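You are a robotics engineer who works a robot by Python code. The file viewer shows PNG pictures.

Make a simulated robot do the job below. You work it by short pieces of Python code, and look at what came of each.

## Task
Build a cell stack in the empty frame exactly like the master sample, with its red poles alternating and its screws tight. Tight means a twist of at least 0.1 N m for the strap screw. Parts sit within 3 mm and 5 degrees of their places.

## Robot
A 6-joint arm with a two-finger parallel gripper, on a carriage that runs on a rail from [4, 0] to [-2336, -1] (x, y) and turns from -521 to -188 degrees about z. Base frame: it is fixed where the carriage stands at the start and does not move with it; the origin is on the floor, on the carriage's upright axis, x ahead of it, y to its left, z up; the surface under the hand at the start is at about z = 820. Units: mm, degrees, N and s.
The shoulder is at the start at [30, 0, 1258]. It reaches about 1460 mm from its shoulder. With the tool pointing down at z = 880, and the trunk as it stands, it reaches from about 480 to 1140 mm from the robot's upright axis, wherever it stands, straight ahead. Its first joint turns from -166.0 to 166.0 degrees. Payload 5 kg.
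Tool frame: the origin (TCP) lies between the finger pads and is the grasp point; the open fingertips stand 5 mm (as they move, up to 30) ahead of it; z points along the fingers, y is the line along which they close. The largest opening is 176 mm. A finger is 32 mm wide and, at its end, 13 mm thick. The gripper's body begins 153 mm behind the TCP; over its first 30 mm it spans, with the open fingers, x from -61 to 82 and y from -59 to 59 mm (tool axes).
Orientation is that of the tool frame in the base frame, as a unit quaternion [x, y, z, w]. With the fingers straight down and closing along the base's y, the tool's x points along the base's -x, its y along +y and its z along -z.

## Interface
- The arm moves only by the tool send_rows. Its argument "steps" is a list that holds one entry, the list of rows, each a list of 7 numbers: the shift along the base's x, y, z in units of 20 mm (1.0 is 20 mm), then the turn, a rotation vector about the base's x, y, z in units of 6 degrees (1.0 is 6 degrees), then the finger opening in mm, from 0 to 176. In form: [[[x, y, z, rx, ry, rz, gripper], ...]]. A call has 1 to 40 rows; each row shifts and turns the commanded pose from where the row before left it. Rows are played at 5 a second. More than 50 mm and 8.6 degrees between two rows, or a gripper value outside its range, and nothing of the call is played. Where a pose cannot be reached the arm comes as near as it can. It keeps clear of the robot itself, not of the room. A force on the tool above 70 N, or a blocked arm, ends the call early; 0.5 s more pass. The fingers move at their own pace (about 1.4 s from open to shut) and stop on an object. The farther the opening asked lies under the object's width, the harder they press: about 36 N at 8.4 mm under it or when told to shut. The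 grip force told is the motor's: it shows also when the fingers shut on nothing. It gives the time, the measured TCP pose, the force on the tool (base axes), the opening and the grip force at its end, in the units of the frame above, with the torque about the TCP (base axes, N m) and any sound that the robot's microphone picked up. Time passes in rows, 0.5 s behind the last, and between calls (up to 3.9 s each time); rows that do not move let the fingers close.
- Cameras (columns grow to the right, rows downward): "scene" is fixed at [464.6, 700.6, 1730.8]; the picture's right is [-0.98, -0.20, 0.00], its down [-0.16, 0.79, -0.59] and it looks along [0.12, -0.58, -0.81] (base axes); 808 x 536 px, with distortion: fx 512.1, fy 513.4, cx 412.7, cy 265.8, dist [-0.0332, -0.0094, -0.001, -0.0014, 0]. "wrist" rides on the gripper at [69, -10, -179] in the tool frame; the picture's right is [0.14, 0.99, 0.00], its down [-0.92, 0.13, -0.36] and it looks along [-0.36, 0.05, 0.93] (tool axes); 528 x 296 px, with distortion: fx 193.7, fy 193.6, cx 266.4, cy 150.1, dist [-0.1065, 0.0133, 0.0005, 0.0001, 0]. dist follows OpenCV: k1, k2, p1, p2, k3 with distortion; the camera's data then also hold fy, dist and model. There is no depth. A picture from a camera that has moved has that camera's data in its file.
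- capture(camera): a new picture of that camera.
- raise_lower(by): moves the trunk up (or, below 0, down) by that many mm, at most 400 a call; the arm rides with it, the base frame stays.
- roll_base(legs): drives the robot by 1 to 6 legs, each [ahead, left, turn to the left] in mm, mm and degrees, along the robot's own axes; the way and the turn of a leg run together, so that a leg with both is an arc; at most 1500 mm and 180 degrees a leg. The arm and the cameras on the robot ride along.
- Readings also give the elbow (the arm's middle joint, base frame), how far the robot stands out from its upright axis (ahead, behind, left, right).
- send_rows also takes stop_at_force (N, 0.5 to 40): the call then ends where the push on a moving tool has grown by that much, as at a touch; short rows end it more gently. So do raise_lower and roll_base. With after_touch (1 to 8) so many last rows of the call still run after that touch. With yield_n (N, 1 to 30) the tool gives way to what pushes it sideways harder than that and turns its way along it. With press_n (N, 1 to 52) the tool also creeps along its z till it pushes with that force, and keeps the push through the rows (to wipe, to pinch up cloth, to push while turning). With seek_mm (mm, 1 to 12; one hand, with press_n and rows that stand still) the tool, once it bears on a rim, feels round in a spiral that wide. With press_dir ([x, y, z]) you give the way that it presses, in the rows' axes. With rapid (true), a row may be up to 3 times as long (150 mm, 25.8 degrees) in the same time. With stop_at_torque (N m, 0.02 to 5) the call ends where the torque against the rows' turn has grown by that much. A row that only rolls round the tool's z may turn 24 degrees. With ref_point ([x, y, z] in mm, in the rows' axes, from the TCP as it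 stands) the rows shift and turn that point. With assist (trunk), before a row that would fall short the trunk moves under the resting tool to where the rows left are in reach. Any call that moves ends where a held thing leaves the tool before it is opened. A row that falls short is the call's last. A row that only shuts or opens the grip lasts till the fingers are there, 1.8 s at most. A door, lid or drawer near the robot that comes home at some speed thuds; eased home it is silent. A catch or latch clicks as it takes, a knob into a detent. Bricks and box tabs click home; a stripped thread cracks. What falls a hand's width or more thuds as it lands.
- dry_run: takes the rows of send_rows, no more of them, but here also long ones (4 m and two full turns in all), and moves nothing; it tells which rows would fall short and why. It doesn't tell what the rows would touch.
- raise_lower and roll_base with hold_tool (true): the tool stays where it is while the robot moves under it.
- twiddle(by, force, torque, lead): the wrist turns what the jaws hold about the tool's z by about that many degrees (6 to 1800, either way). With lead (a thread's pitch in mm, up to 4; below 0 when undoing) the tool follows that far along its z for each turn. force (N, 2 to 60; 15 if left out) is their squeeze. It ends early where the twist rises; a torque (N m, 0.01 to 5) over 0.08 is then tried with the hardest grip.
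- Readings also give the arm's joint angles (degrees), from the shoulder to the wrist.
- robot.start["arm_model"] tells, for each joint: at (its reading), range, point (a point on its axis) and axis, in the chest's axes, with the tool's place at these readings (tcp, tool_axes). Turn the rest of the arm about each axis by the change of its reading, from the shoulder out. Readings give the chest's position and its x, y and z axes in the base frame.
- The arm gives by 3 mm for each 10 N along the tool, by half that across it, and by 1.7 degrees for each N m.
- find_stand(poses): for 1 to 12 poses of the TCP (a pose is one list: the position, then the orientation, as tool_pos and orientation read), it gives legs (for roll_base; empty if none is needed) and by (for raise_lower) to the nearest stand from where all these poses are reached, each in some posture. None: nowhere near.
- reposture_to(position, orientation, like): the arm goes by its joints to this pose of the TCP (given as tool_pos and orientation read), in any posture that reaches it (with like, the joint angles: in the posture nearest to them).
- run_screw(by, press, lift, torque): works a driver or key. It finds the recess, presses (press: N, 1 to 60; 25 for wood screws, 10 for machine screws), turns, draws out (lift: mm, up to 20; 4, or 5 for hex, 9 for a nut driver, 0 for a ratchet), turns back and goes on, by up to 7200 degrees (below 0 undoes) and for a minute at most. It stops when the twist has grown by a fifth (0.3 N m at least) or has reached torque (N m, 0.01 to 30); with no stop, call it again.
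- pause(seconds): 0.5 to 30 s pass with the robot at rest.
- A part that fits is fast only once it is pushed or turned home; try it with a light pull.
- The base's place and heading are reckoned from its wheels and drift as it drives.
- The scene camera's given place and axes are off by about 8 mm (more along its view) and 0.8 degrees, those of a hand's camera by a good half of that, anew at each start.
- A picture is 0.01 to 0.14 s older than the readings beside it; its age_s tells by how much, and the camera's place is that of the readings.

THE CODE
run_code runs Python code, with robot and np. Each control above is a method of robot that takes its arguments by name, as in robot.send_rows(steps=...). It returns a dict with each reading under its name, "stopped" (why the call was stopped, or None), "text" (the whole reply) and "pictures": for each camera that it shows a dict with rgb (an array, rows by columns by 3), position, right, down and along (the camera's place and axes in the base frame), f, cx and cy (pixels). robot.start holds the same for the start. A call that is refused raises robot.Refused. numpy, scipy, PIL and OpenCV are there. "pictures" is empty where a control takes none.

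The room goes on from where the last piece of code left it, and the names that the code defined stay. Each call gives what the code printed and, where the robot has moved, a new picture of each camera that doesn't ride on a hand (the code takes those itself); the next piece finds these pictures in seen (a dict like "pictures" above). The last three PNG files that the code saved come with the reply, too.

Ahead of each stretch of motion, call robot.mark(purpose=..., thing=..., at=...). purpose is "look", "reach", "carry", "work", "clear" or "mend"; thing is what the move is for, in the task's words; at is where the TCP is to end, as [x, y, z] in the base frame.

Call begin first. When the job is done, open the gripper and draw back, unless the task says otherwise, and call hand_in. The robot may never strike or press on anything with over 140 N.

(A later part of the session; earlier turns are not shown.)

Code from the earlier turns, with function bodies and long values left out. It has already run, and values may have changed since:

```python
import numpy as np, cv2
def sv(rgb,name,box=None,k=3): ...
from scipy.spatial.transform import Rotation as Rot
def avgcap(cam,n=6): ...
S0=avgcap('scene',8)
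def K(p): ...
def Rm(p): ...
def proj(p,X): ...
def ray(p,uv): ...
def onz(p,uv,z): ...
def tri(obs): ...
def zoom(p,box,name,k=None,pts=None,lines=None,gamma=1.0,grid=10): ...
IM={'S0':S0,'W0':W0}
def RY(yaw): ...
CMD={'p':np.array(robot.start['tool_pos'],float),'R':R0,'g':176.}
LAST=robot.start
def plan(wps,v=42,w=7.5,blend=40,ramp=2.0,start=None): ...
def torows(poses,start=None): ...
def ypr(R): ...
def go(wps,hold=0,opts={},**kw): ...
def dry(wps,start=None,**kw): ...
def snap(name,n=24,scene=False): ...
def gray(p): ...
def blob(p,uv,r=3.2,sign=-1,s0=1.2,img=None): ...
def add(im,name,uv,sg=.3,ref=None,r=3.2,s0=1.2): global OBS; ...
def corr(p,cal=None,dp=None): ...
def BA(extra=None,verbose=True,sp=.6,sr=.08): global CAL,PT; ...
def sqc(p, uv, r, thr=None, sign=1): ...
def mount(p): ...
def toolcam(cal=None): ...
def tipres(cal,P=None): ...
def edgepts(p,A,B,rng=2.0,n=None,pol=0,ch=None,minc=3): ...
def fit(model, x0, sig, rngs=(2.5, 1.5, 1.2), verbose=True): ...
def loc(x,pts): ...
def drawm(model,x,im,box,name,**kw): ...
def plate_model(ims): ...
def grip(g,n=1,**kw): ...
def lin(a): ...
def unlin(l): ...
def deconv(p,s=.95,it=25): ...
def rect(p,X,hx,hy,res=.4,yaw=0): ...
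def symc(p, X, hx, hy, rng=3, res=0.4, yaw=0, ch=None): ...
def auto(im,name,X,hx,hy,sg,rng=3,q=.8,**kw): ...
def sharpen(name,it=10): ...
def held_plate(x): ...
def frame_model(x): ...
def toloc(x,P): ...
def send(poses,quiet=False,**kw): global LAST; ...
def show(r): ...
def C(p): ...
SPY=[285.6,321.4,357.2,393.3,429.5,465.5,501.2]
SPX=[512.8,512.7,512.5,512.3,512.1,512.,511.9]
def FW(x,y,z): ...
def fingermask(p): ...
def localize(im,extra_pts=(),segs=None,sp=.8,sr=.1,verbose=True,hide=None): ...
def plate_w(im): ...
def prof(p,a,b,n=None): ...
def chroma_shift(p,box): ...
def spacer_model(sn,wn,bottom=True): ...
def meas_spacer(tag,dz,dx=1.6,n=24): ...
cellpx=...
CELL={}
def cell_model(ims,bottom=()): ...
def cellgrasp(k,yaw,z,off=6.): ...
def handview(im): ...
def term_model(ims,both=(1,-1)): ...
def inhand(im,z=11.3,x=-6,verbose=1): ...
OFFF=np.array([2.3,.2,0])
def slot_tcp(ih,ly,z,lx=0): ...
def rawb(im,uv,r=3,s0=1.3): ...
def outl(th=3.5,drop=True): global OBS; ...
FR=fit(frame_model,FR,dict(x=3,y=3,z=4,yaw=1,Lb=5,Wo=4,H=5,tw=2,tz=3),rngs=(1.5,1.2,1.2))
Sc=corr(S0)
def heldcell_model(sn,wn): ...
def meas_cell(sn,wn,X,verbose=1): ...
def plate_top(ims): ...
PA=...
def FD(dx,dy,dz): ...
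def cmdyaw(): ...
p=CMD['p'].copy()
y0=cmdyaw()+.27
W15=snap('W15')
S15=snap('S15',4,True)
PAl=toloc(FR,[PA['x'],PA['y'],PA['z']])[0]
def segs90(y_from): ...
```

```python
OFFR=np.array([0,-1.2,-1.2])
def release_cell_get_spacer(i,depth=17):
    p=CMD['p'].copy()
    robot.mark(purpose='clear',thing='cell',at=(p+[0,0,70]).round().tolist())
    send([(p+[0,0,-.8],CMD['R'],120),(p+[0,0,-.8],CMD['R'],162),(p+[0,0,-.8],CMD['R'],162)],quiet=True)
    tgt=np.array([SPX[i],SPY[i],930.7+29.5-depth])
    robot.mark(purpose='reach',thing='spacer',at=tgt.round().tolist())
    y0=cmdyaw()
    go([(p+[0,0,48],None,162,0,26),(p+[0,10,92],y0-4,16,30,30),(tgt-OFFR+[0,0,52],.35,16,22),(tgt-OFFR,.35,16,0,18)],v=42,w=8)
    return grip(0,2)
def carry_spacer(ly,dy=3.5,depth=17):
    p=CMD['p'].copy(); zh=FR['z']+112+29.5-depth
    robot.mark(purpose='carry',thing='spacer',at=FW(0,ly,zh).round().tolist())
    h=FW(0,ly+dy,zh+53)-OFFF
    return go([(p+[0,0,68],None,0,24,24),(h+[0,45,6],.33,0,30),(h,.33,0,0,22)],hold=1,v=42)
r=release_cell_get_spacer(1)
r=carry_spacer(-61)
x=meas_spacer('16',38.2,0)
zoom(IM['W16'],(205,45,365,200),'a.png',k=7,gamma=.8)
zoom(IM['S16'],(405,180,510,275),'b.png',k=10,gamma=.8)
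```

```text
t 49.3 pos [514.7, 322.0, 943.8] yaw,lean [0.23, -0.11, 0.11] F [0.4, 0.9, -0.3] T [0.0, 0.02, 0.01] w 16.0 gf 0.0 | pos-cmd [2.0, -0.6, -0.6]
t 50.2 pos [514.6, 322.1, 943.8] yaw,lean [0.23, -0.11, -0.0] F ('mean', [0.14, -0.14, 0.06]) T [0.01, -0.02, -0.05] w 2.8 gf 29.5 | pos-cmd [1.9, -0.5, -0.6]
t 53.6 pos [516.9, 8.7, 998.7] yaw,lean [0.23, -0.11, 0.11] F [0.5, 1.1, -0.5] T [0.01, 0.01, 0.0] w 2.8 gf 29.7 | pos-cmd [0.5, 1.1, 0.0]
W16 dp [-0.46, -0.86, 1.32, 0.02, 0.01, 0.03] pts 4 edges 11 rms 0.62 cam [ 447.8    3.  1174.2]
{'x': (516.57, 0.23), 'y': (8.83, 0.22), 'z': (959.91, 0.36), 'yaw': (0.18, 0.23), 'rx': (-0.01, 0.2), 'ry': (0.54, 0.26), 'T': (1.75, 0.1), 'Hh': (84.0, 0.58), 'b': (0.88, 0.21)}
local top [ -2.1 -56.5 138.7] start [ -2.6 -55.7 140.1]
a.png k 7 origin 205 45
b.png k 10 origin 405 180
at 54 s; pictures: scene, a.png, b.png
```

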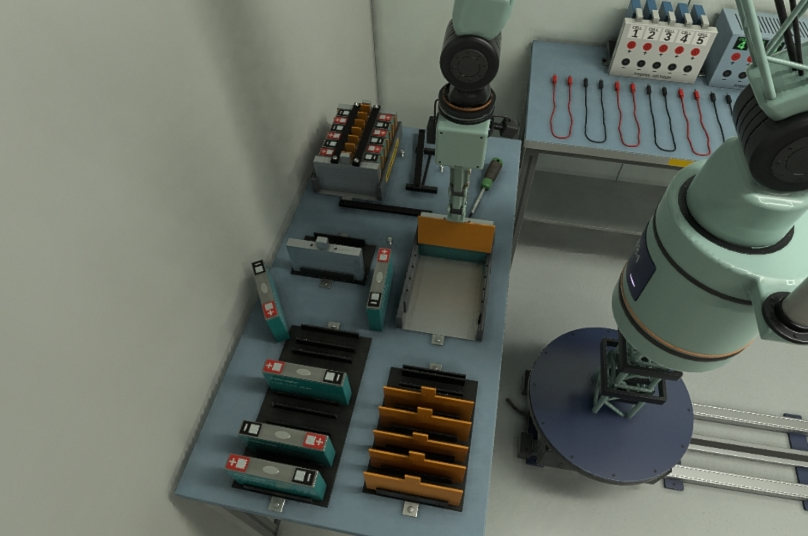

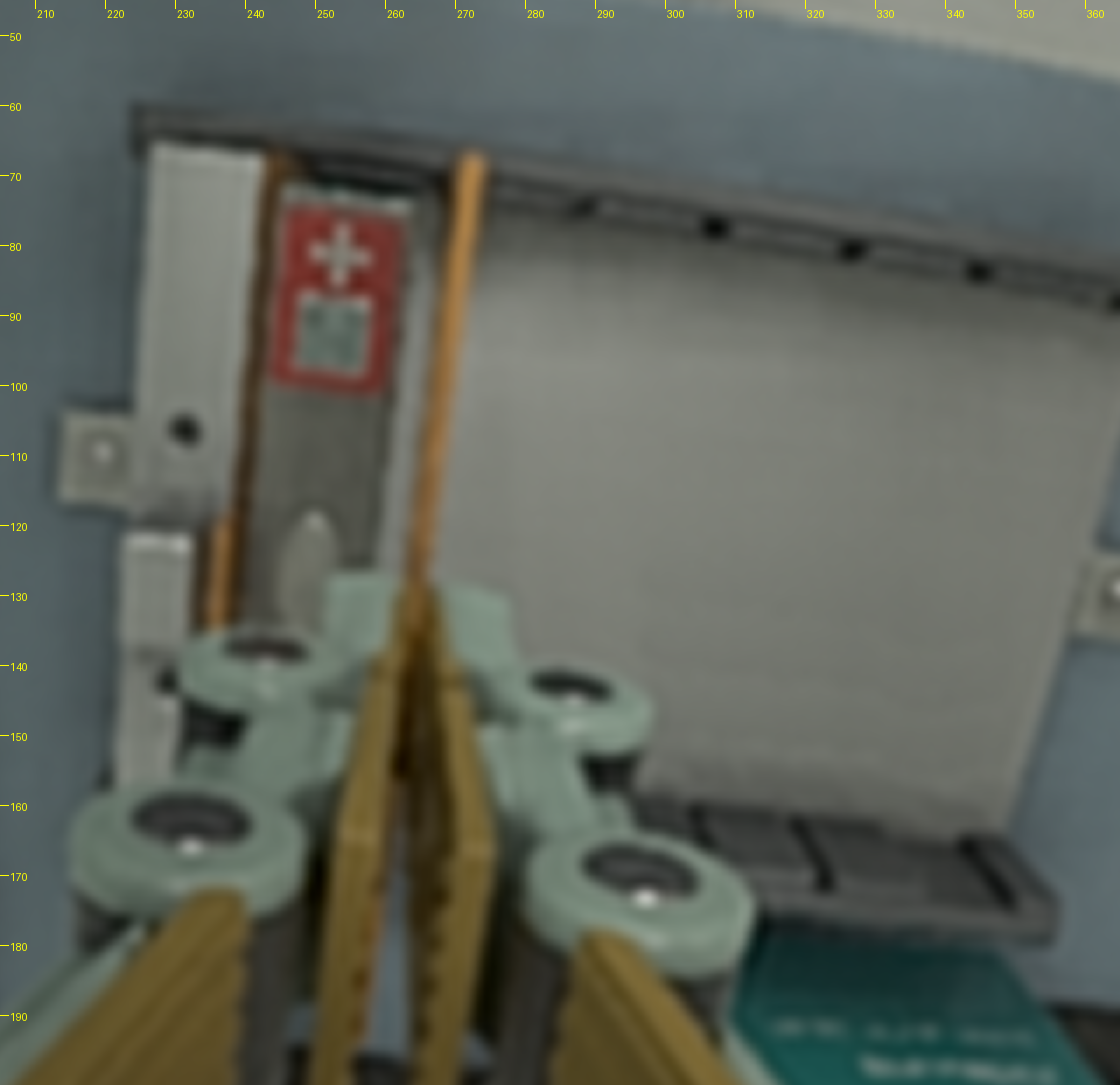

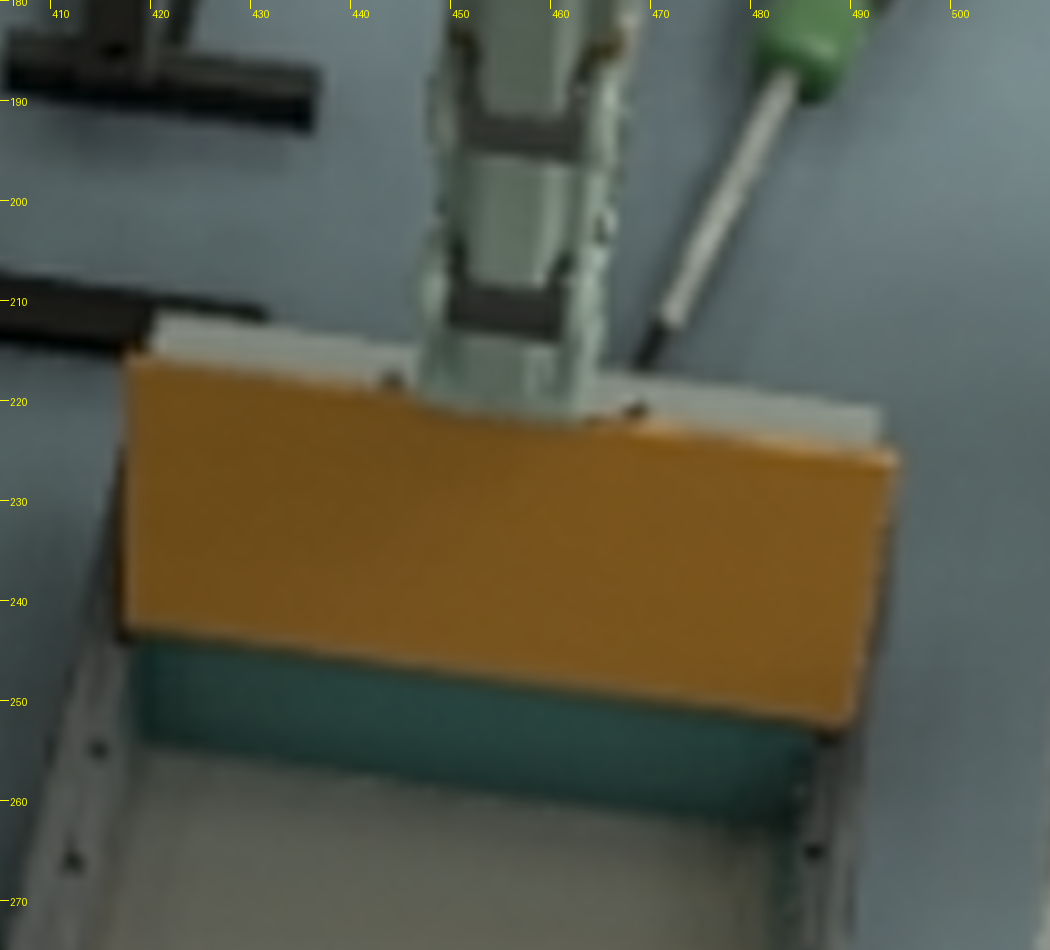

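```python
def insert_spacer(x,ly,lx=.3,F=5,drop=None):
    l=toloc(FR,[x['x'],x['y'],x['z']])[0]; p=CMD['p'].copy(); y0=cmdyaw()-.7*(x['yaw']-FR['yaw'])
    dx,dy=lx-l[0],ly-l[1]; D=l[2]-86
    if drop is None: wp=[(p+FD(dx,dy,-(D-48)),y0,None,1.5,4),(p+FD(dx,dy,-(D-38)),y0,None,0,2.5),(p+FD(dx,dy,-(D-4)),y0,None,0,5),(p+FD(dx,dy,-(D+3)),y0,None,0,2.5)]
    else: wp=[(p+FD(dx,dy,-(D-48)),y0,None,1.5,4),(p+FD(dx,dy,-(D-38)),y0,None,0,2.5),(p+FD(dx,dy,-(D-drop)),y0,None,0,4)]
    r=go(wp,v=5,ramp=1,opts=dict(stop_at_force=F)); left=D-(p[2]-CMD['p'][2]); print('bottom is above the floor by',round(left,1)); return left
left=insert_spacer(x,-61.1)
S17=snap('S17',4,True); zoom(S17,(405,190,510,285),'b.png',k=10,gamma=.8)
```

```text
t 57.7 pos [520.3, 3.2, 945.0] yaw,lean [0.11, -0.0, 0.11] F [0.2, -0.1, 1.2] T [0.03, 0.02, -0.02] w 2.8 gf 29.4 | pos-cmd [1.4, 0.2, 0.0]
  > stopped in row 17: the force on the tool changed by as much as was asked; the commanded pose now lies on the row's line, as far along as the tool got
bottom is above the floor by -1.0
b.png k 10 origin 405 190
at 58 s; pictures: scene, b.png
```

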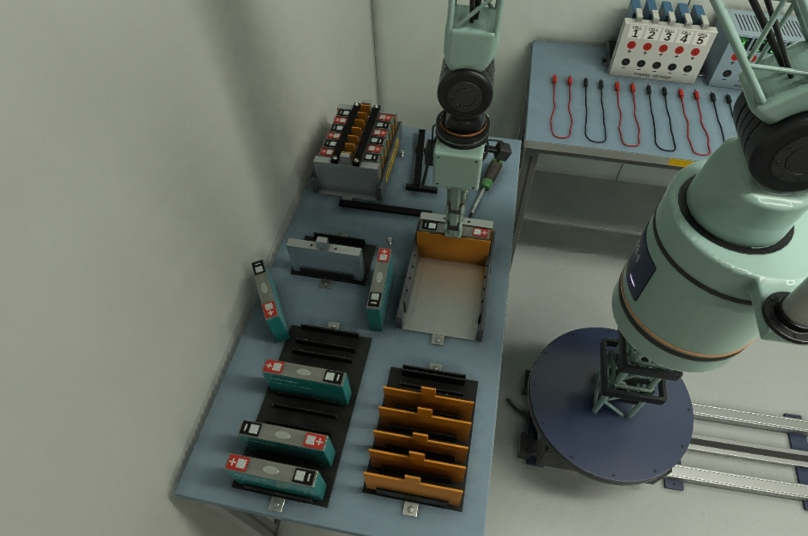

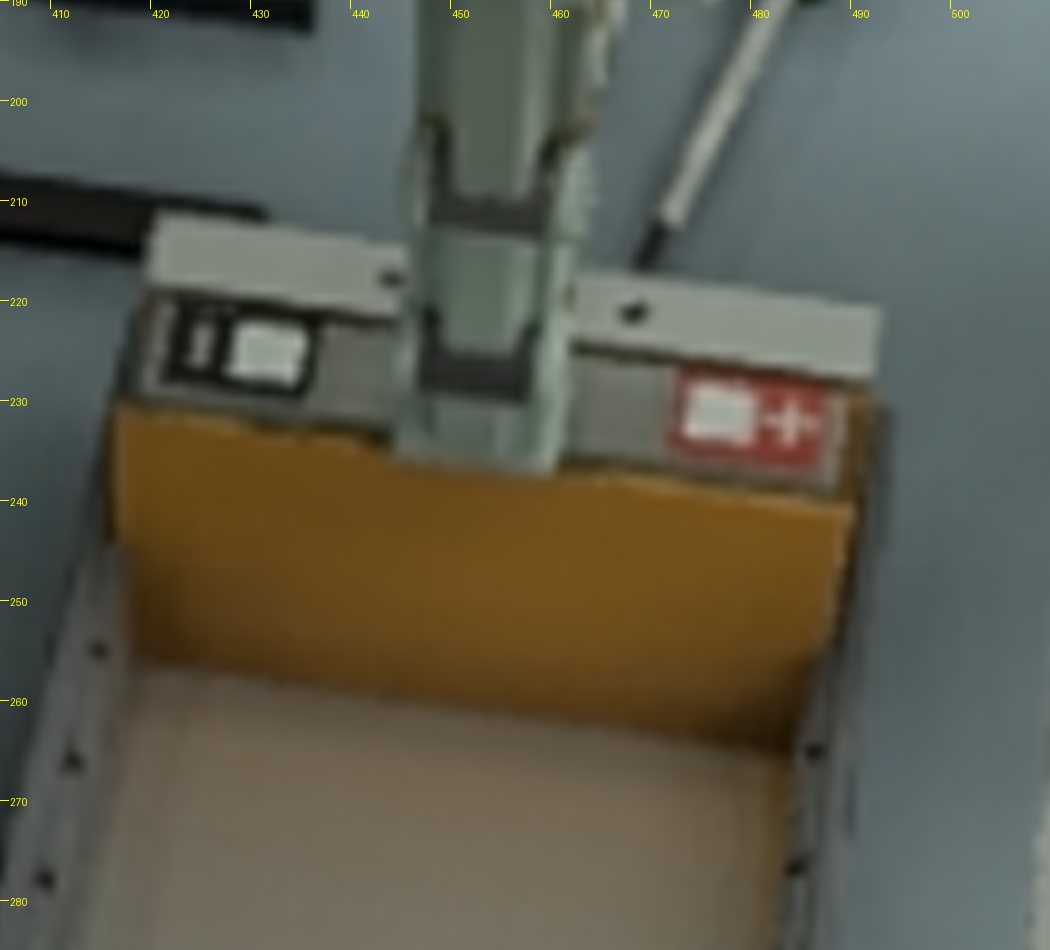

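```python
for k,(a,b,z) in cellpx.items():
    P=onz(Sc,[a,b],z); yaw=np.degrees(np.arctan2(*(P[0]-P[1])[1::-1]))
    Q=[symc(S0,X,10.5,11,3,yaw=yaw,ch='min') for X in P]; P=np.array([q[0] for q in Q]); yaw=np.degrees(np.arctan2(*(P[0]-P[1])[1::-1]))
    CELL[k]=dict(x=P[:,0].mean(),y=P[:,1].mean(),z=z,yaw=yaw)
print({k:np.round(list(v.values()),1).tolist() for k,v in CELL.items()})
def release_spacer_get_cell(k,yaw,off=(.5,0,0),g=170,vt=38):
    p=CMD['p'].copy(); off=np.array(off,float)
    robot.mark(purpose='clear',thing='spacer',at=(p+[0,0,40]).round().tolist())
    send([(p,CMD['R'],11)]*2,quiet=True)
    tgt=cellgrasp(k,yaw,CELL[k]['z']-11.3)
    robot.mark(purpose='reach',thing='cell',at=tgt.round().tolist())
    return go([([p[0],p[1],978],None,11,6,24),([*(tgt-off)[:2],988],yaw,g,25,vt),(tgt-off,yaw,g,0,22)],v=42,w=8)
r=release_spacer_get_cell('A',CELL['A']['yaw']+90,vt=27)
W18=snap('W18',12); sharpen('W18'); ih=inhand('W18')
zoom(W18,(0,0,528,296),'a.png',k=3,grid=50,gamma=.8)
```

```text
{'A': [649.5, 132.8, 907.3, -86.6], 'B': [623.7, 360.6, 907.3, 86.8], 'C': [865.5, 200.4, 907.3, 122.3], 'R1': [733.3, 357.4, 910.0, 0.2], 'R2': [732.5, 469.7, 910.0, -179.7], 'R3': [732.3, 525.8, 910.0, 0.2]}
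t 61.8 pos [657.8, 133.3, 895.6] yaw,lean [3.21, 0.24, -0.22] F [-0.5, 1.6, -0.4] T [-0.02, 0.02, 0.0] w 169.6 gf 0.0 | pos-cmd [2.8, 0.1, -0.4]
{'x': (-6.87, 0.13), 'y': (-0.54, 0.08), 'z': (10.93, 0.27), 'yaw': (90.45, 0.1), 's': (7.02, 0.06)}
a.png k 3 origin 0 0
at 62 s; pictures: scene, a.png
```

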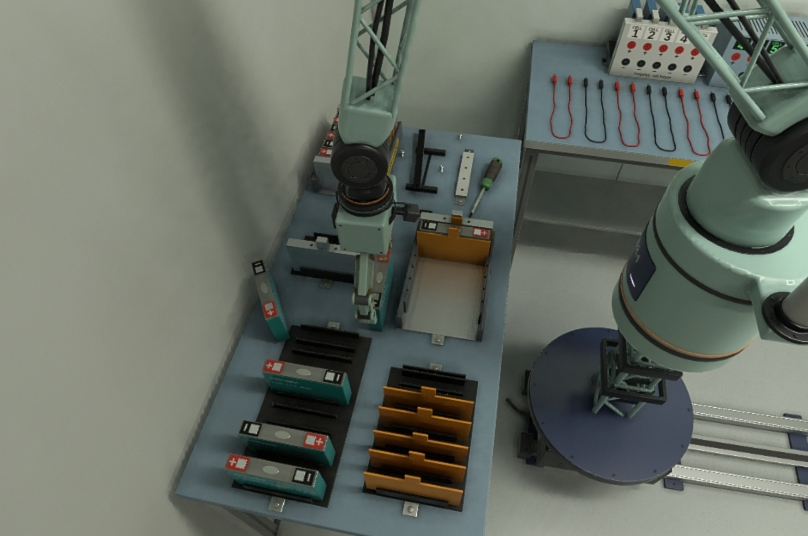

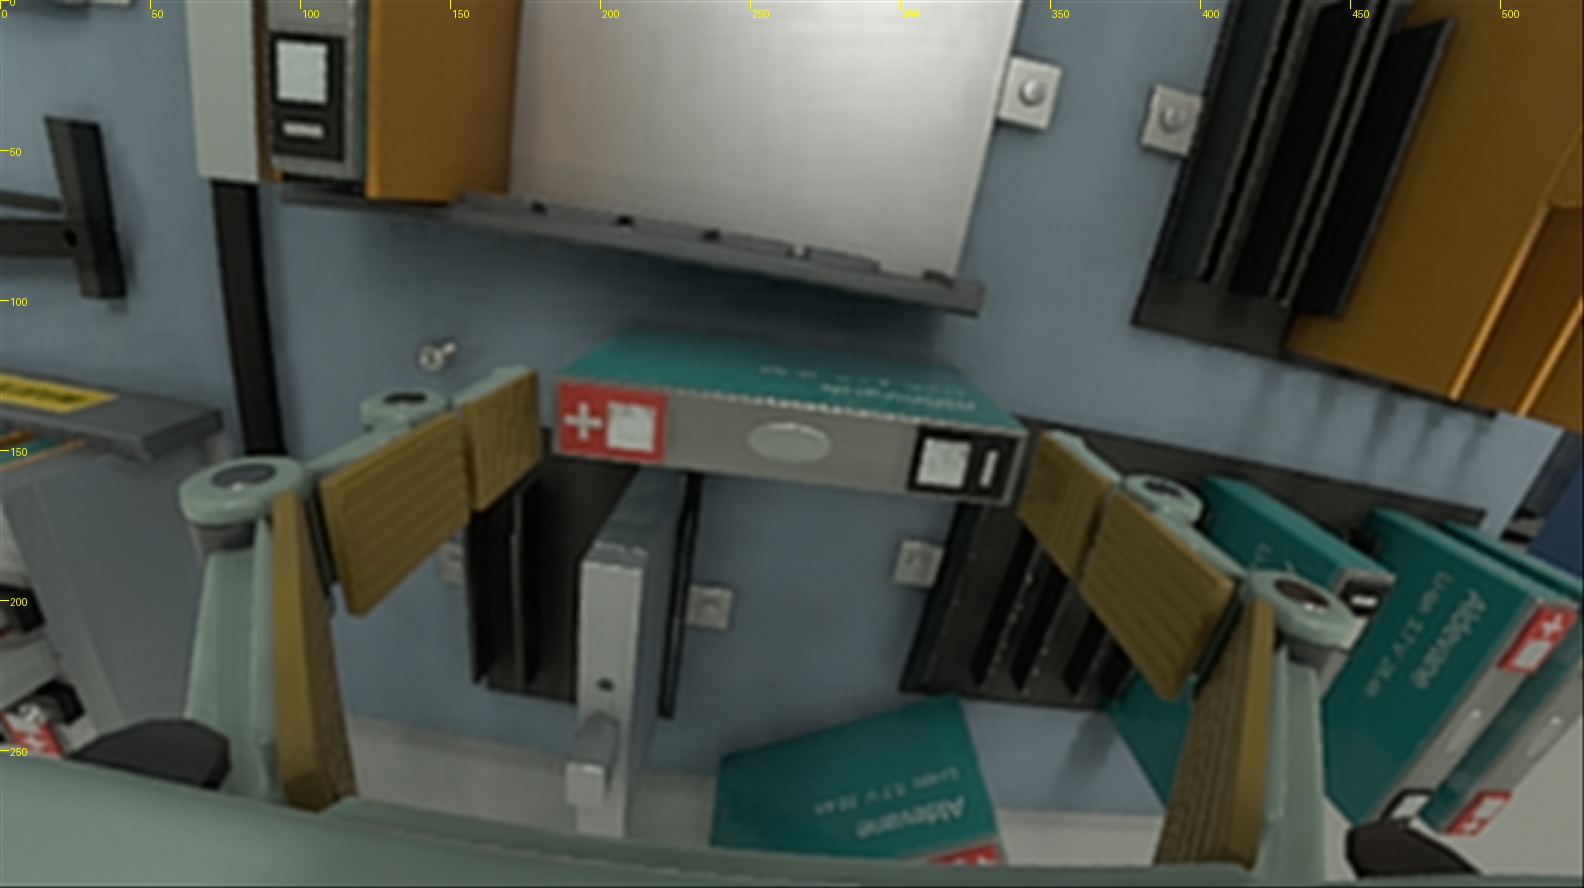

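```python
def carry_cell(tag,ly,zlift,via=35,offf=(1.5,.0,0),vt=38):
    grip(120,3,quiet=True)
    snap('Wg',12); sharpen('Wg'); ih=inhand('Wg',x=IH['x'])
    hp,yw=slot_tcp(ih,ly+5,FR['z']+53+91-ih['z']); yw+=.2; hp=hp-offf
    robot.mark(purpose='carry',thing='cell',at=slot_tcp(ih,ly,901)[0].round().tolist())
    p=CMD['p'].copy()
    r=go([([p[0],p[1],zlift],None,None,32,30),([hp[0],hp[1]+via,zlift],yw,None,32,vt),(hp,yw,None,0,22)],hold=1,v=38,w=8)
    snap('W'+tag); snap('S'+tag,4,True); sharpen('W'+tag)
    localize('W'+tag,segs=segs90(ly+60),sp=1.2,sr=.15)
    return meas_cell('S'+tag,'W'+tag,FW(0,ly+5,FR['z']+144))
def insert_cell(x,ly,lx=.1,F=6):
    l=toloc(FR,[x['x'],x['y'],x['z']])[0]; p=CMD['p'].copy(); y0=cmdyaw()-(x['yaw']-FR['yaw'])*.8
    dx,dy=lx-l[0],ly-l[1]; D=l[2]-91
    r=go([(p+FD(dx,dy+2.5,-(D-48)),y0,None,2),(p+FD(dx,dy,-(D-9)),y0,None,2),(p+FD(dx,dy,-(D+5)),y0,None,0,3)],v=5,ramp=1,opts=dict(stop_at_force=F))
    left=D-(p[2]-CMD['p'][2]); print('bottom is above the floor by',round(left,1)); return left
IH=ih
xc=carry_cell('19',-45.75,1008,via=22)
zoom(IM['W19'],(150,30,380,230),'a.png',k=5,gamma=.8)
drawm(heldcell_model('S19','W19'),xc,'S19',(390,180,520,290),'b.png',k=8,gamma=.8)
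```

```text
{'x': (-6.89, 0.13), 'y': (0.18, 0.08), 'z': (11.24, 0.27), 'yaw': (90.03, 0.09), 's': (7.1, 0.06)}
t 67.8 pos [516.6, 30.5, 955.9] yaw,lean [90.49, -0.08, 0.08] F [-0.6, -0.6, -6.9] T [0.07, -0.13, 0.0] w 148.3 gf 36.5 | pos-cmd [-0.7, -1.0, 2.0]
W19 dp [-0.77, -0.79, -0.6, 0.22, -0.03, 0.49] pts 0 edges 10 rms 0.72 cam [ 522.9  -38.7 1130.6]
{'x': (516.43, 0.09), 'y': (23.63, 0.09), 'z': (966.35, 0.17), 'yaw': (0.03, 0.09), 'rx': (0.01, 0.29), 'ry': (0.09, 0.17), 's': (7.09, 0.05), 'Hh': (90.32, 0.69), 't': (3.36, 0.47)}
local [ -2.2 -41.7 145.2] yaw -0.29
a.png k 5 origin 150 30
b.png k 8 origin 390 180
at 68 s; pictures: scene, a.png, b.png
```

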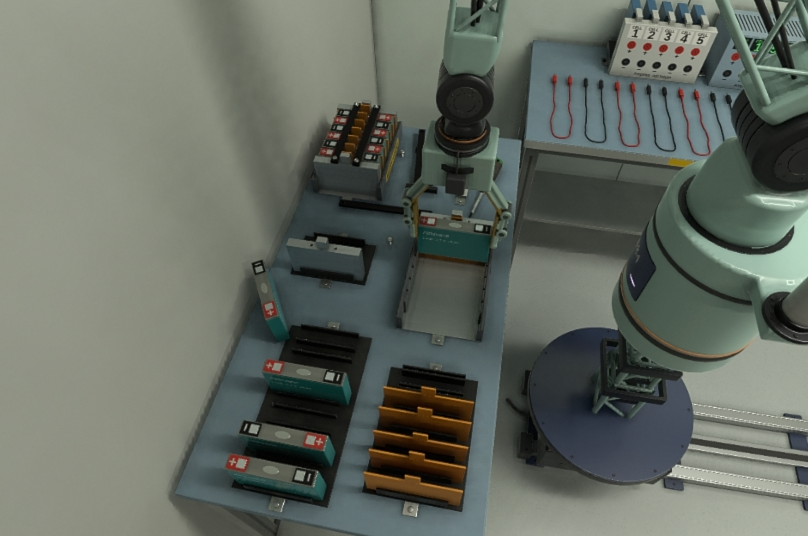

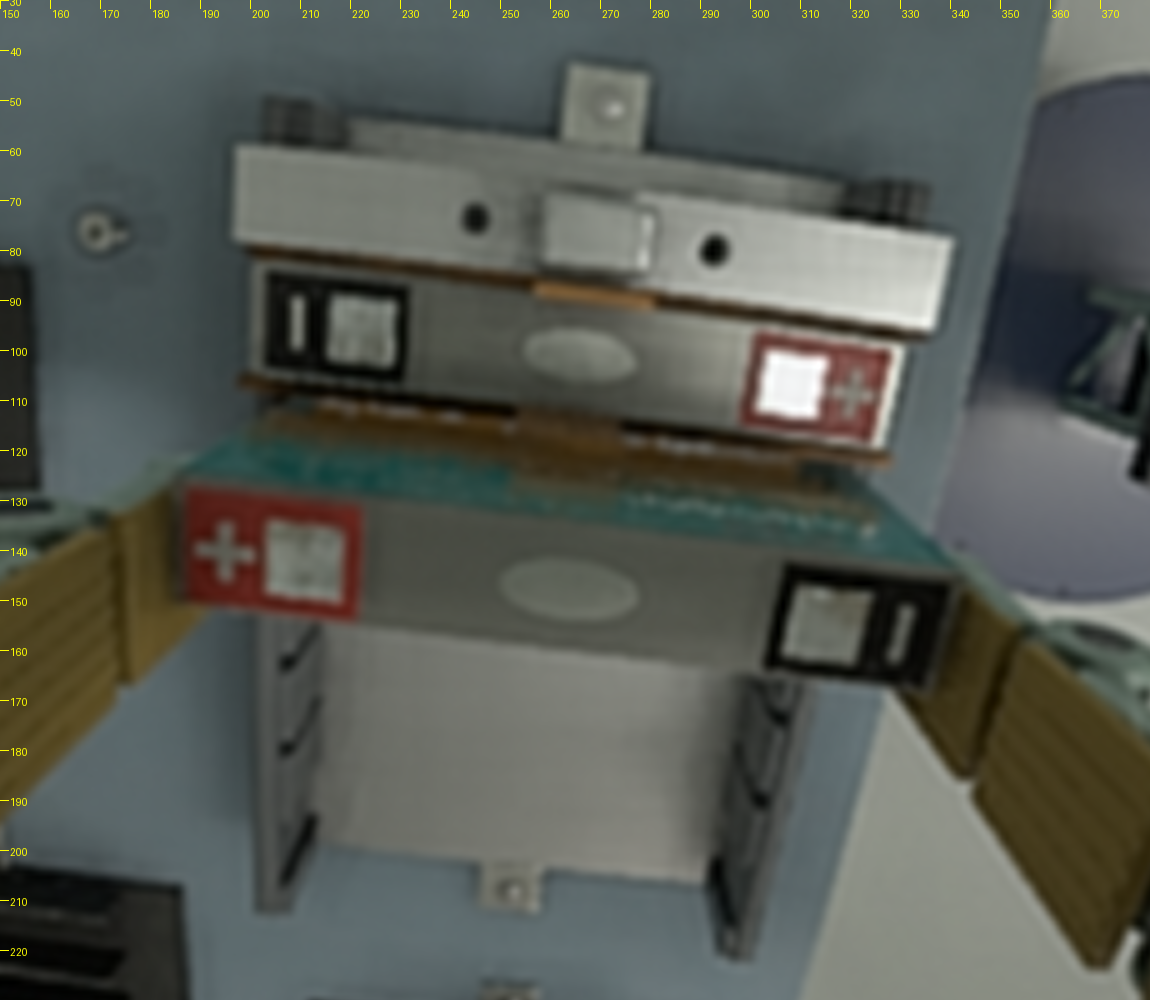

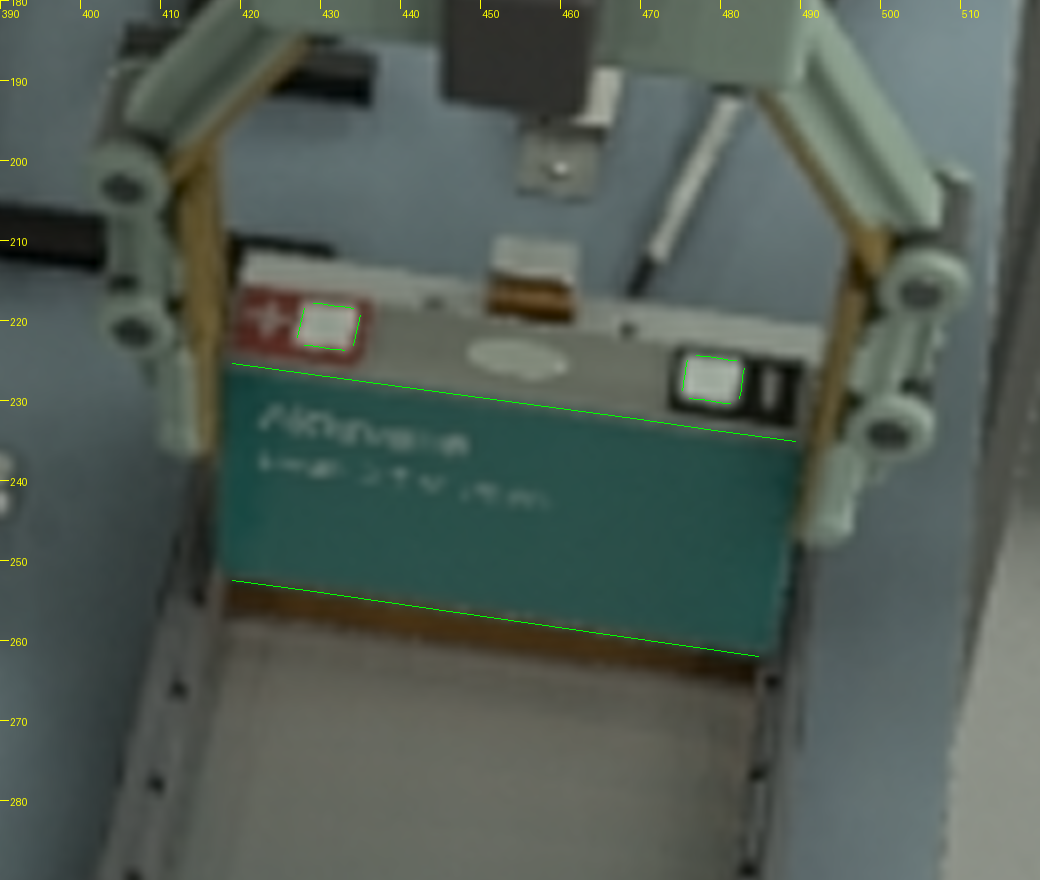

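```python
def check_cell(tag,ly):
    snap('W'+tag,12); snap('S'+tag,4,True); sharpen('W'+tag); localize('W'+tag,segs=segs90(ly+60),sp=1.2,sr=.2)
    return meas_cell('S'+tag,'W'+tag,FW(0,ly,912.3))
left=insert_cell(xc,-46.2)
xc=check_cell('20',-46.2)
zoom(IM['W20'],(150,30,380,230),'a.png',k=5,gamma=.8)
```

```text
t 69.2 pos [521.7, 29.8, 943.0] yaw,lean [90.32, 0.0, -0.16] F [-0.1, 1.5, -7.0] T [0.02, -0.07, -0.04] w 148.3 gf 35.6 | pos-cmd [2.1, 0.6, -0.0]
  > stopped in row 5: the force on the tool changed by as much as was asked; the commanded pose now lies on the row's line, as far along as the tool got
bottom is above the floor by 43.3
W20 dp [-0.44, -1.18, 0.47, 0.04, 0.21, -0.05] pts 0 edges 10 rms 0.71 cam [ 527.2  -40.7 1118. ]
{'x': (517.52, 0.86), 'y': (20.01, 0.38), 'z': (908.74, 0.55), 'yaw': (0.15, 0.15), 'rx': (-0.1, 0.32), 'ry': (0.15, 0.28), 's': (7.23, 0.35), 'Hh': (78.63, 1.08), 't': (-0.72, 0.87)}
local [ -1.1 -45.3  87.6] yaw -0.17
a.png k 5 origin 150 30
at 69 s; pictures: scene, a.png
```

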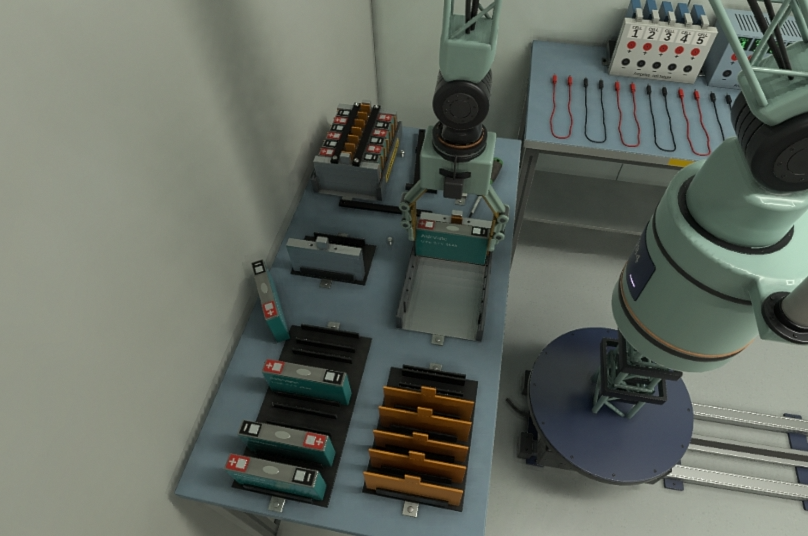

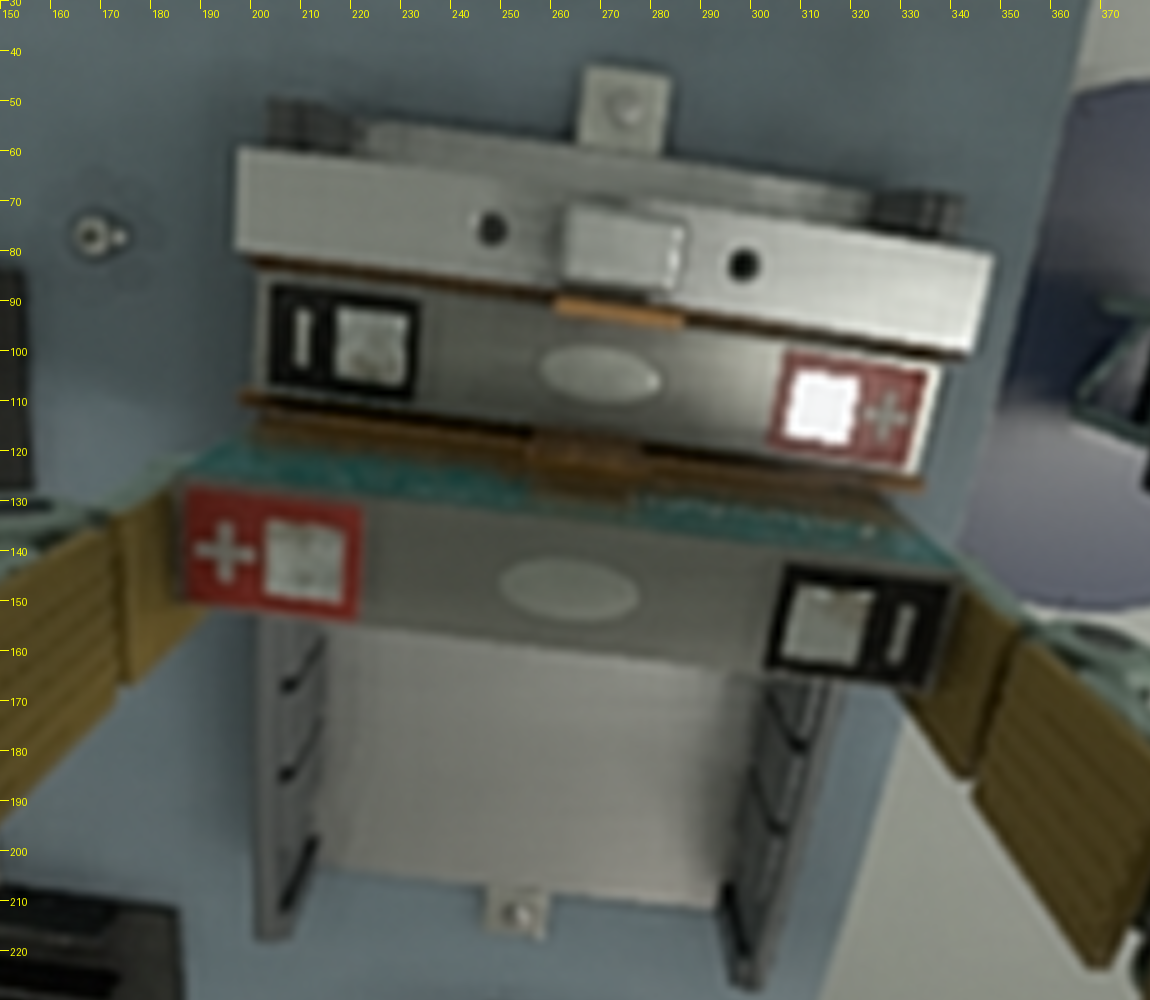

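```python
xc=meas_cell('S20','W20',FW(1.5,-43.7,FR['z']+134))
print(LAST['text'])
drawm(heldcell_model('S20','W20'),xc,'S20',(390,180,520,290),'b.png',k=9,gamma=.8)
```

```text
{'x': (520.58, 0.08), 'y': (21.73, 0.09), 'z': (954.1, 0.16), 'yaw': (0.45, 0.09), 'rx': (0.06, 0.3), 'ry': (0.0, 0.17), 's': (7.08, 0.05), 'Hh': (93.16, 0.76), 't': (3.48, 0.48)}
local [  1.9 -43.6 132.9] yaw 0.13
clock: 69.2
tool_pos: [521.7, 29.8, 943.0]
orientation: [0.709, -0.705, -0.001, -0.001]
force: [-0.1, 1.5, -7.0]
torque: [0.02, -0.07, -0.04]
width: 148.3
gripper_force: 35.6
joint angles: [-3.4, 37.6, 0.0, 140.6, 1.7, 1.6, -88.6]
elbow: [463.0, 24.5, 1744.9]
joints allow a turn about the tool's z of: [290.0, -120.0]
trunk travel left (down, up): [-225.0, 125.0]
robot x, y, heading: [3.0, -1.7, 0.1]
stands out: [626.0, 2566.0, 344.0, 247.0]
chest position: [-0.8, 0.5, 1258.9]
chest axes: [[1.0, 0.0, 0.0002], [0.0, 1.0, 0.0], [-0.0002, 0.0, 1.0]]
stopped in row 5: the force on the tool changed by as much as was asked; the commanded pose now lies on the row's line, as far along as the tool got
b.png k 9 origin 390 180
at 69 s; pictures: b.png
```

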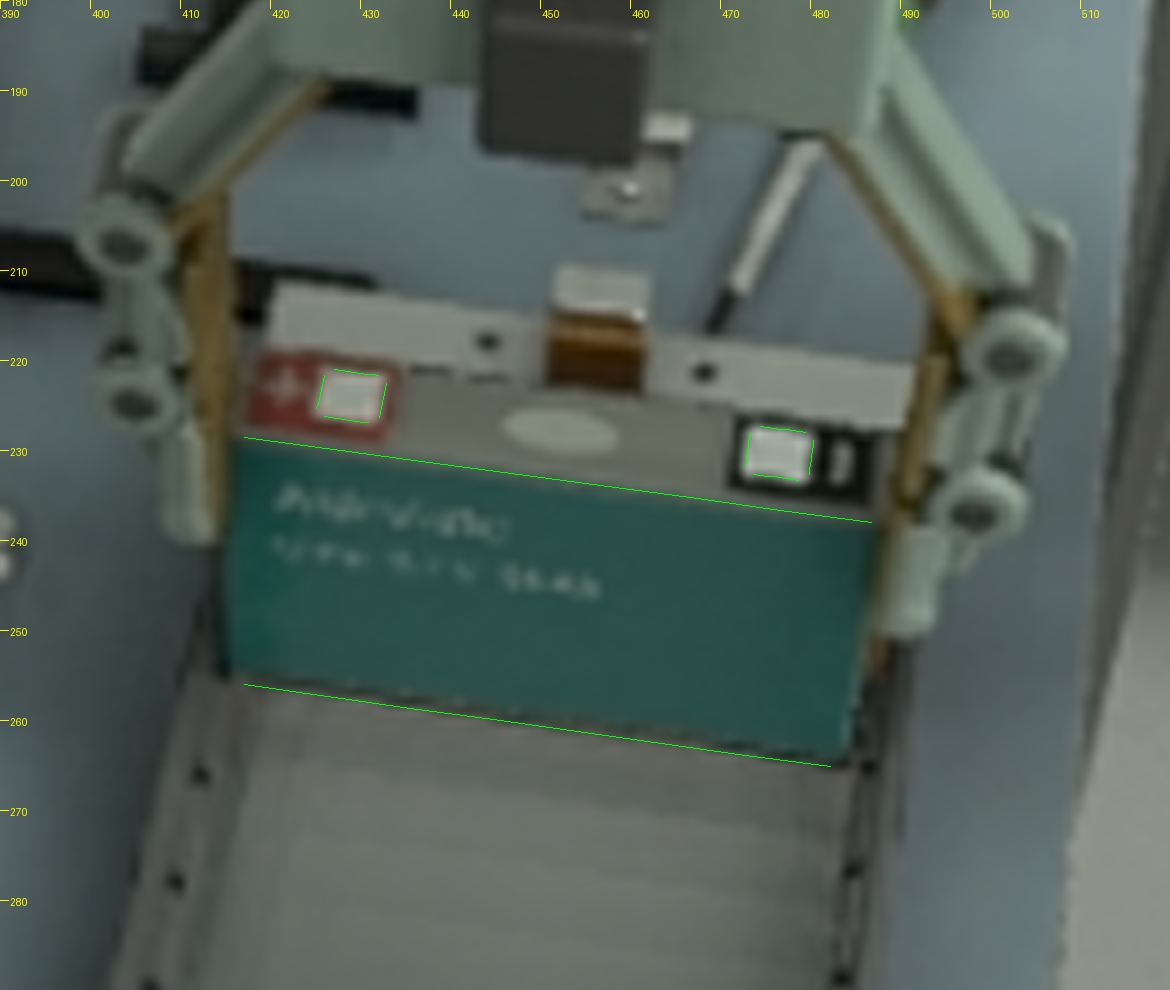

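```python
def remeas_cell(tag,X):
    snap('W'+tag,12); snap('S'+tag,4,True); sharpen('W'+tag); localize('W'+tag,segs=segs90(toloc(FR,X)[0][1]+60),sp=1.2,sr=.2)
    return meas_cell('S'+tag,'W'+tag,X)
p=CMD['p'].copy()
r=go([(p+FD(-1.7,-.5,.7),cmdyaw()-.1,None)],v=3,ramp=1)
xc=remeas_cell('21',FW(.2,-44,954.5))
```

```text
t 70.1 pos [519.7, 28.9, 944.4] yaw,lean [90.32, 0.0, -0.16] F [0.2, -0.5, -7.5] T [0.07, -0.05, 0.03] w 148.3 gf 35.9 | pos-cmd [1.8, 0.3, 0.7]
W21 dp [-1.01, -1.69, -0.51, 0.07, 0.03, -0.15] pts 0 edges 10 rms 0.72 cam [ 526.6  -41.  1119. ]
{'x': (520.1, 0.08), 'y': (21.55, 0.09), 'z': (955.03, 0.16), 'yaw': (0.45, 0.09), 'rx': (0.12, 0.32), 'ry': (-0.15, 0.18), 's': (7.07, 0.05), 'Hh': (94.17, 0.8), 't': (3.64, 0.48)}
local [  1.5 -43.8 133.9] yaw 0.12
at 70 s; pictures: scene
```

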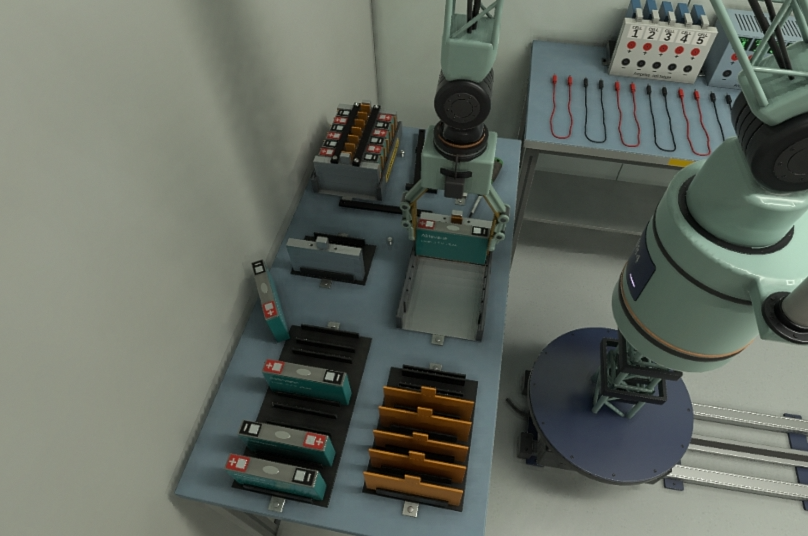

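```python
p=CMD['p'].copy()
r=go([(p+FD(-1.3,-.3,0),None,None,0,1.5),(p+FD(-1.3,-.6,-5),None,None,0,2.5),(p+FD(-1.3,-2.5,-34),None,None,2),(p+FD(-1.3,-2.5,-48),None,None,0,3)],v=5,ramp=1,opts=dict(stop_at_force=6))
print('sank',p[2]-CMD['p'][2])
xc=remeas_cell('22',FW(0,-46,955.03-(p[2]-CMD['p'][2])))
zoom(IM['W22'],(150,30,380,230),'a.png',k=5,gamma=.8)
```

```text
t 73.4 pos [518.0, 27.0, 900.6] yaw,lean [90.32, 0.0, -0.16] F [0.8, 0.6, -7.4] T [0.06, 0.1, -0.02] w 148.3 gf 35.6 | pos-cmd [1.4, 0.9, 0.0]
  > stopped in row 14: the force on the tool changed by as much as was asked; the commanded pose now lies on the row's line, as far along as the tool got
sank 43.14089558962155
W22 dp [-0.89, -0.51, 0.93, 0.09, 0.01, -0.16] pts 0 edges 10 rms 0.76 cam [ 524.2  -43.  1076.7]
{'x': (517.66, 0.08), 'y': (19.56, 0.09), 'z': (912.8, 0.17), 'yaw': (0.44, 0.1), 'rx': (-0.05, 0.29), 'ry': (-0.14, 0.18), 's': (7.06, 0.05), 'Hh': (90.6, 0.76), 't': (4.34, 0.5)}
local [ -1.  -45.8  91.6] yaw 0.12
a.png k 5 origin 150 30
at 73 s; pictures: scene, a.png
```

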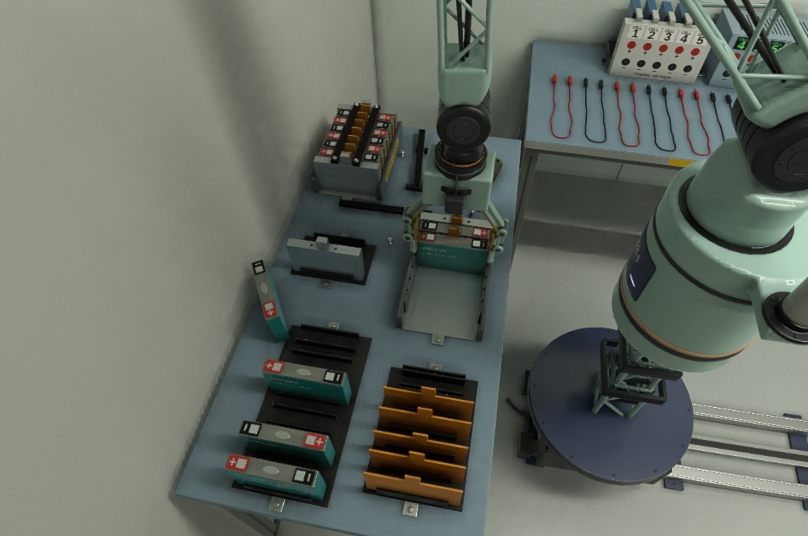

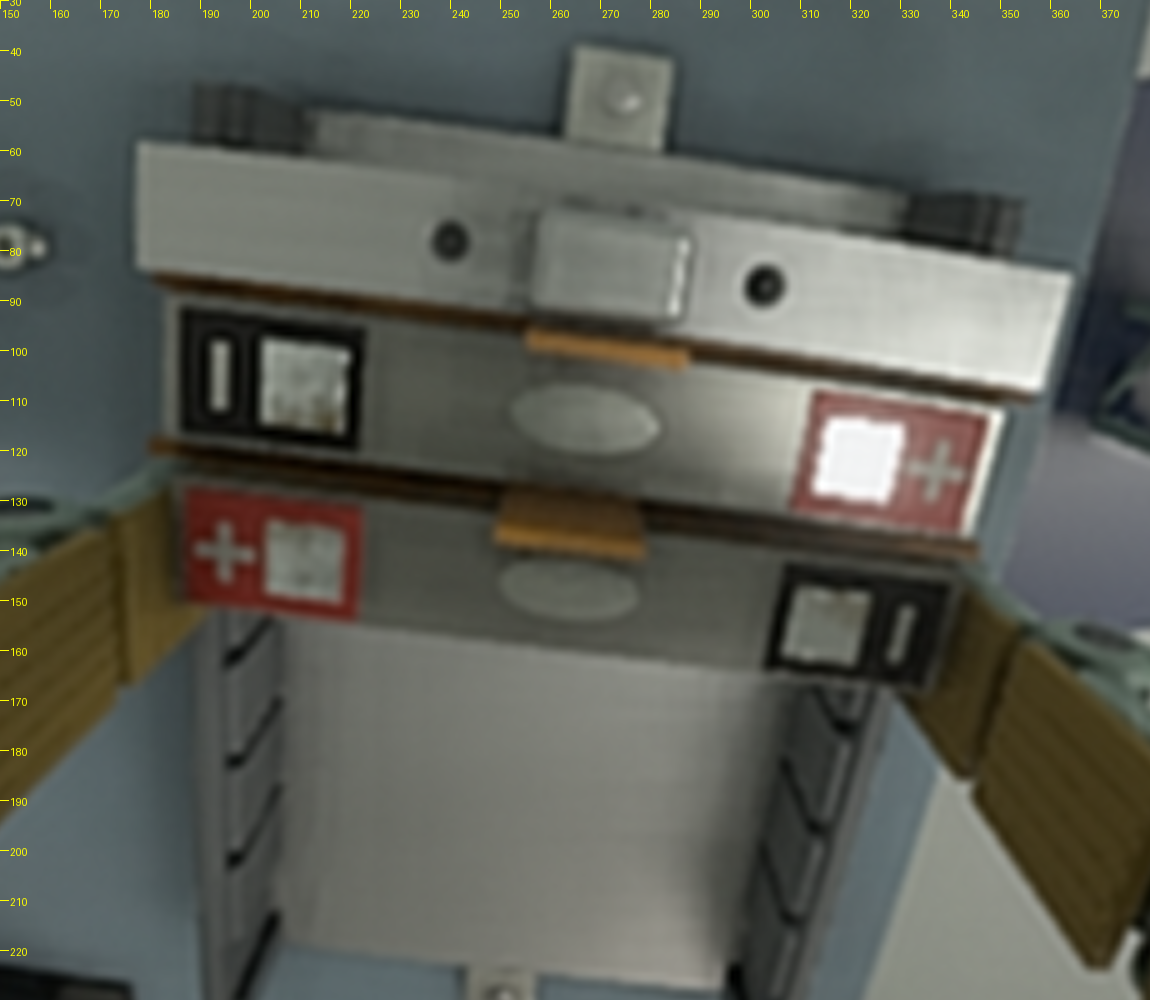

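```python
p=CMD['p'].copy()
robot.mark(purpose='clear',thing='cell',at=(p+[0,0,85]).round().tolist())
q=p+FD(.3,-.5,-.8)
send([(p+FD(.3,-.5,0),CMD['R'],120),(q,CMD['R'],120),(q,CMD['R'],162),(q,CMD['R'],162)],quiet=True)
r=go([(q+[0,0,85],None,162)],v=26)
i=2; tgt=np.array([SPX[i],SPY[i],930.7+29.5-17])
robot.mark(purpose='reach',thing='spacer',at=tgt.round().tolist())
r=robot.raise_lower(by=-140,hold_tool=True); LAST=r; print(r['text'])
```

```text
t 76.2 pos [517.2, 25.3, 983.9] yaw,lean [90.32, 0.0, -0.16] F [-0.5, -1.0, 0.2] T [-0.01, 0.06, -0.01] w 162.2 gf 0.1 | pos-cmd [0.3, -0.3, -0.9]
clock: 78.6
tool_pos: [515.8, 26.0, 985.2]
orientation: [0.709, -0.705, -0.001, -0.001]
force: [-0.5, -0.5, -0.3]
torque: [0.01, -0.05, -0.02]
width: 162.2
gripper_force: 0.1
joint angles: [-2.9, 18.1, 0.0, 136.5, 0.2, 25.3, -87.5]
elbow: [273.9, 12.0, 1721.1]
trunk travel left (down, up): [-85.0, 265.0]
robot x, y, heading: [2.9, -1.7, 0.1]
stands out: [629.0, 2566.0, 343.0, 247.0]
chest position: [0.7, 0.6, 1119.5]
chest axes: [[1.0, 0.0, 0.0001], [0.0, 1.0, 0.0], [-0.0001, 0.0, 1.0]]
at 79 s; pictures: scene
```

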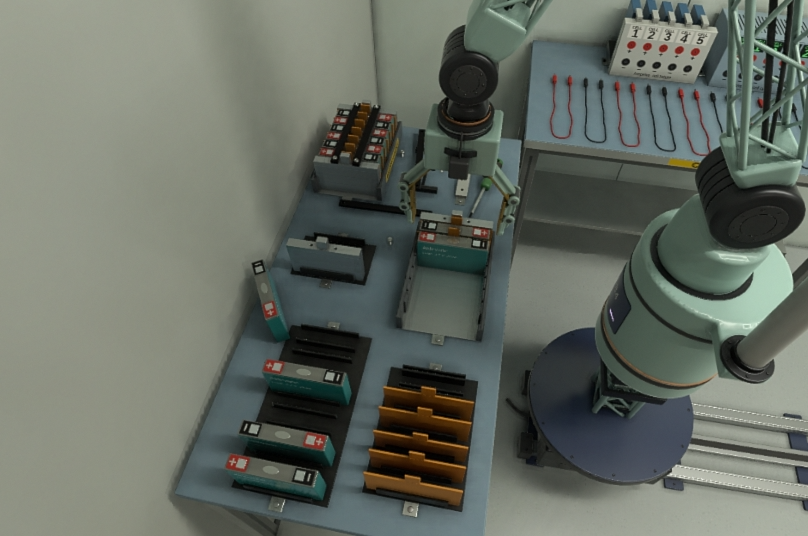

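```python
OFFR=np.array([-.5,-.8,-.8]); OFFF=np.array([0.3,.6,0])
r=go([(tgt-OFFR+[0,0,50],.35,16,22),(tgt-OFFR,.35,16,0,18)],v=42,w=8)
r=grip(0,2)
r=carry_spacer(-30.5)
x=meas_spacer('23',38.2,0)
zoom(IM['W23'],(185,45,345,200),'a.png',k=6,gamma=.8)
```

```text
t 82.2 pos [513.5, 357.0, 943.3] yaw,lean [0.11, 0.11, 0.34] F [0.3, -1.0, -0.1] T [0.0, 0.04, -0.03] w 15.8 gf 0.0 | pos-cmd [0.5, -1.0, -0.7]
t 82.9 pos [513.4, 357.3, 943.4] yaw,lean [0.23, 0.11, 0.11] F ('mean', [-0.33, 0.39, -0.32]) T [0.1, -0.01, -0.06] w 2.7 gf 30.2 | pos-cmd [0.4, -0.7, -0.6]
t 86.1 pos [518.7, 37.9, 998.2] yaw,lean [0.23, 0.11, 0.0] F [0.3, 0.0, -0.9] T [0.01, 0.03, 0.01] w 2.7 gf 30.2 | pos-cmd [0.5, 0.2, -0.5]
W23 dp [1.06, 0.53, 0.29, -0.05, -0.01, -0.02] pts 4 edges 11 rms 0.74 cam [ 449.9   33.3 1172.3]
{'x': (518.58, 0.22), 'y': (39.36, 0.21), 'z': (960.68, 0.4), 'yaw': (0.27, 0.22), 'rx': (0.01, 0.2), 'ry': (0.61, 0.26), 'T': (1.71, 0.1), 'Hh': (84.78, 0.62), 'b': (0.81, 0.21)}
local top [  0.  -26.  139.5] start [ -0.3 -25.5 138.1]
a.png k 6 origin 185 45
at 86 s; pictures: scene, a.png
```

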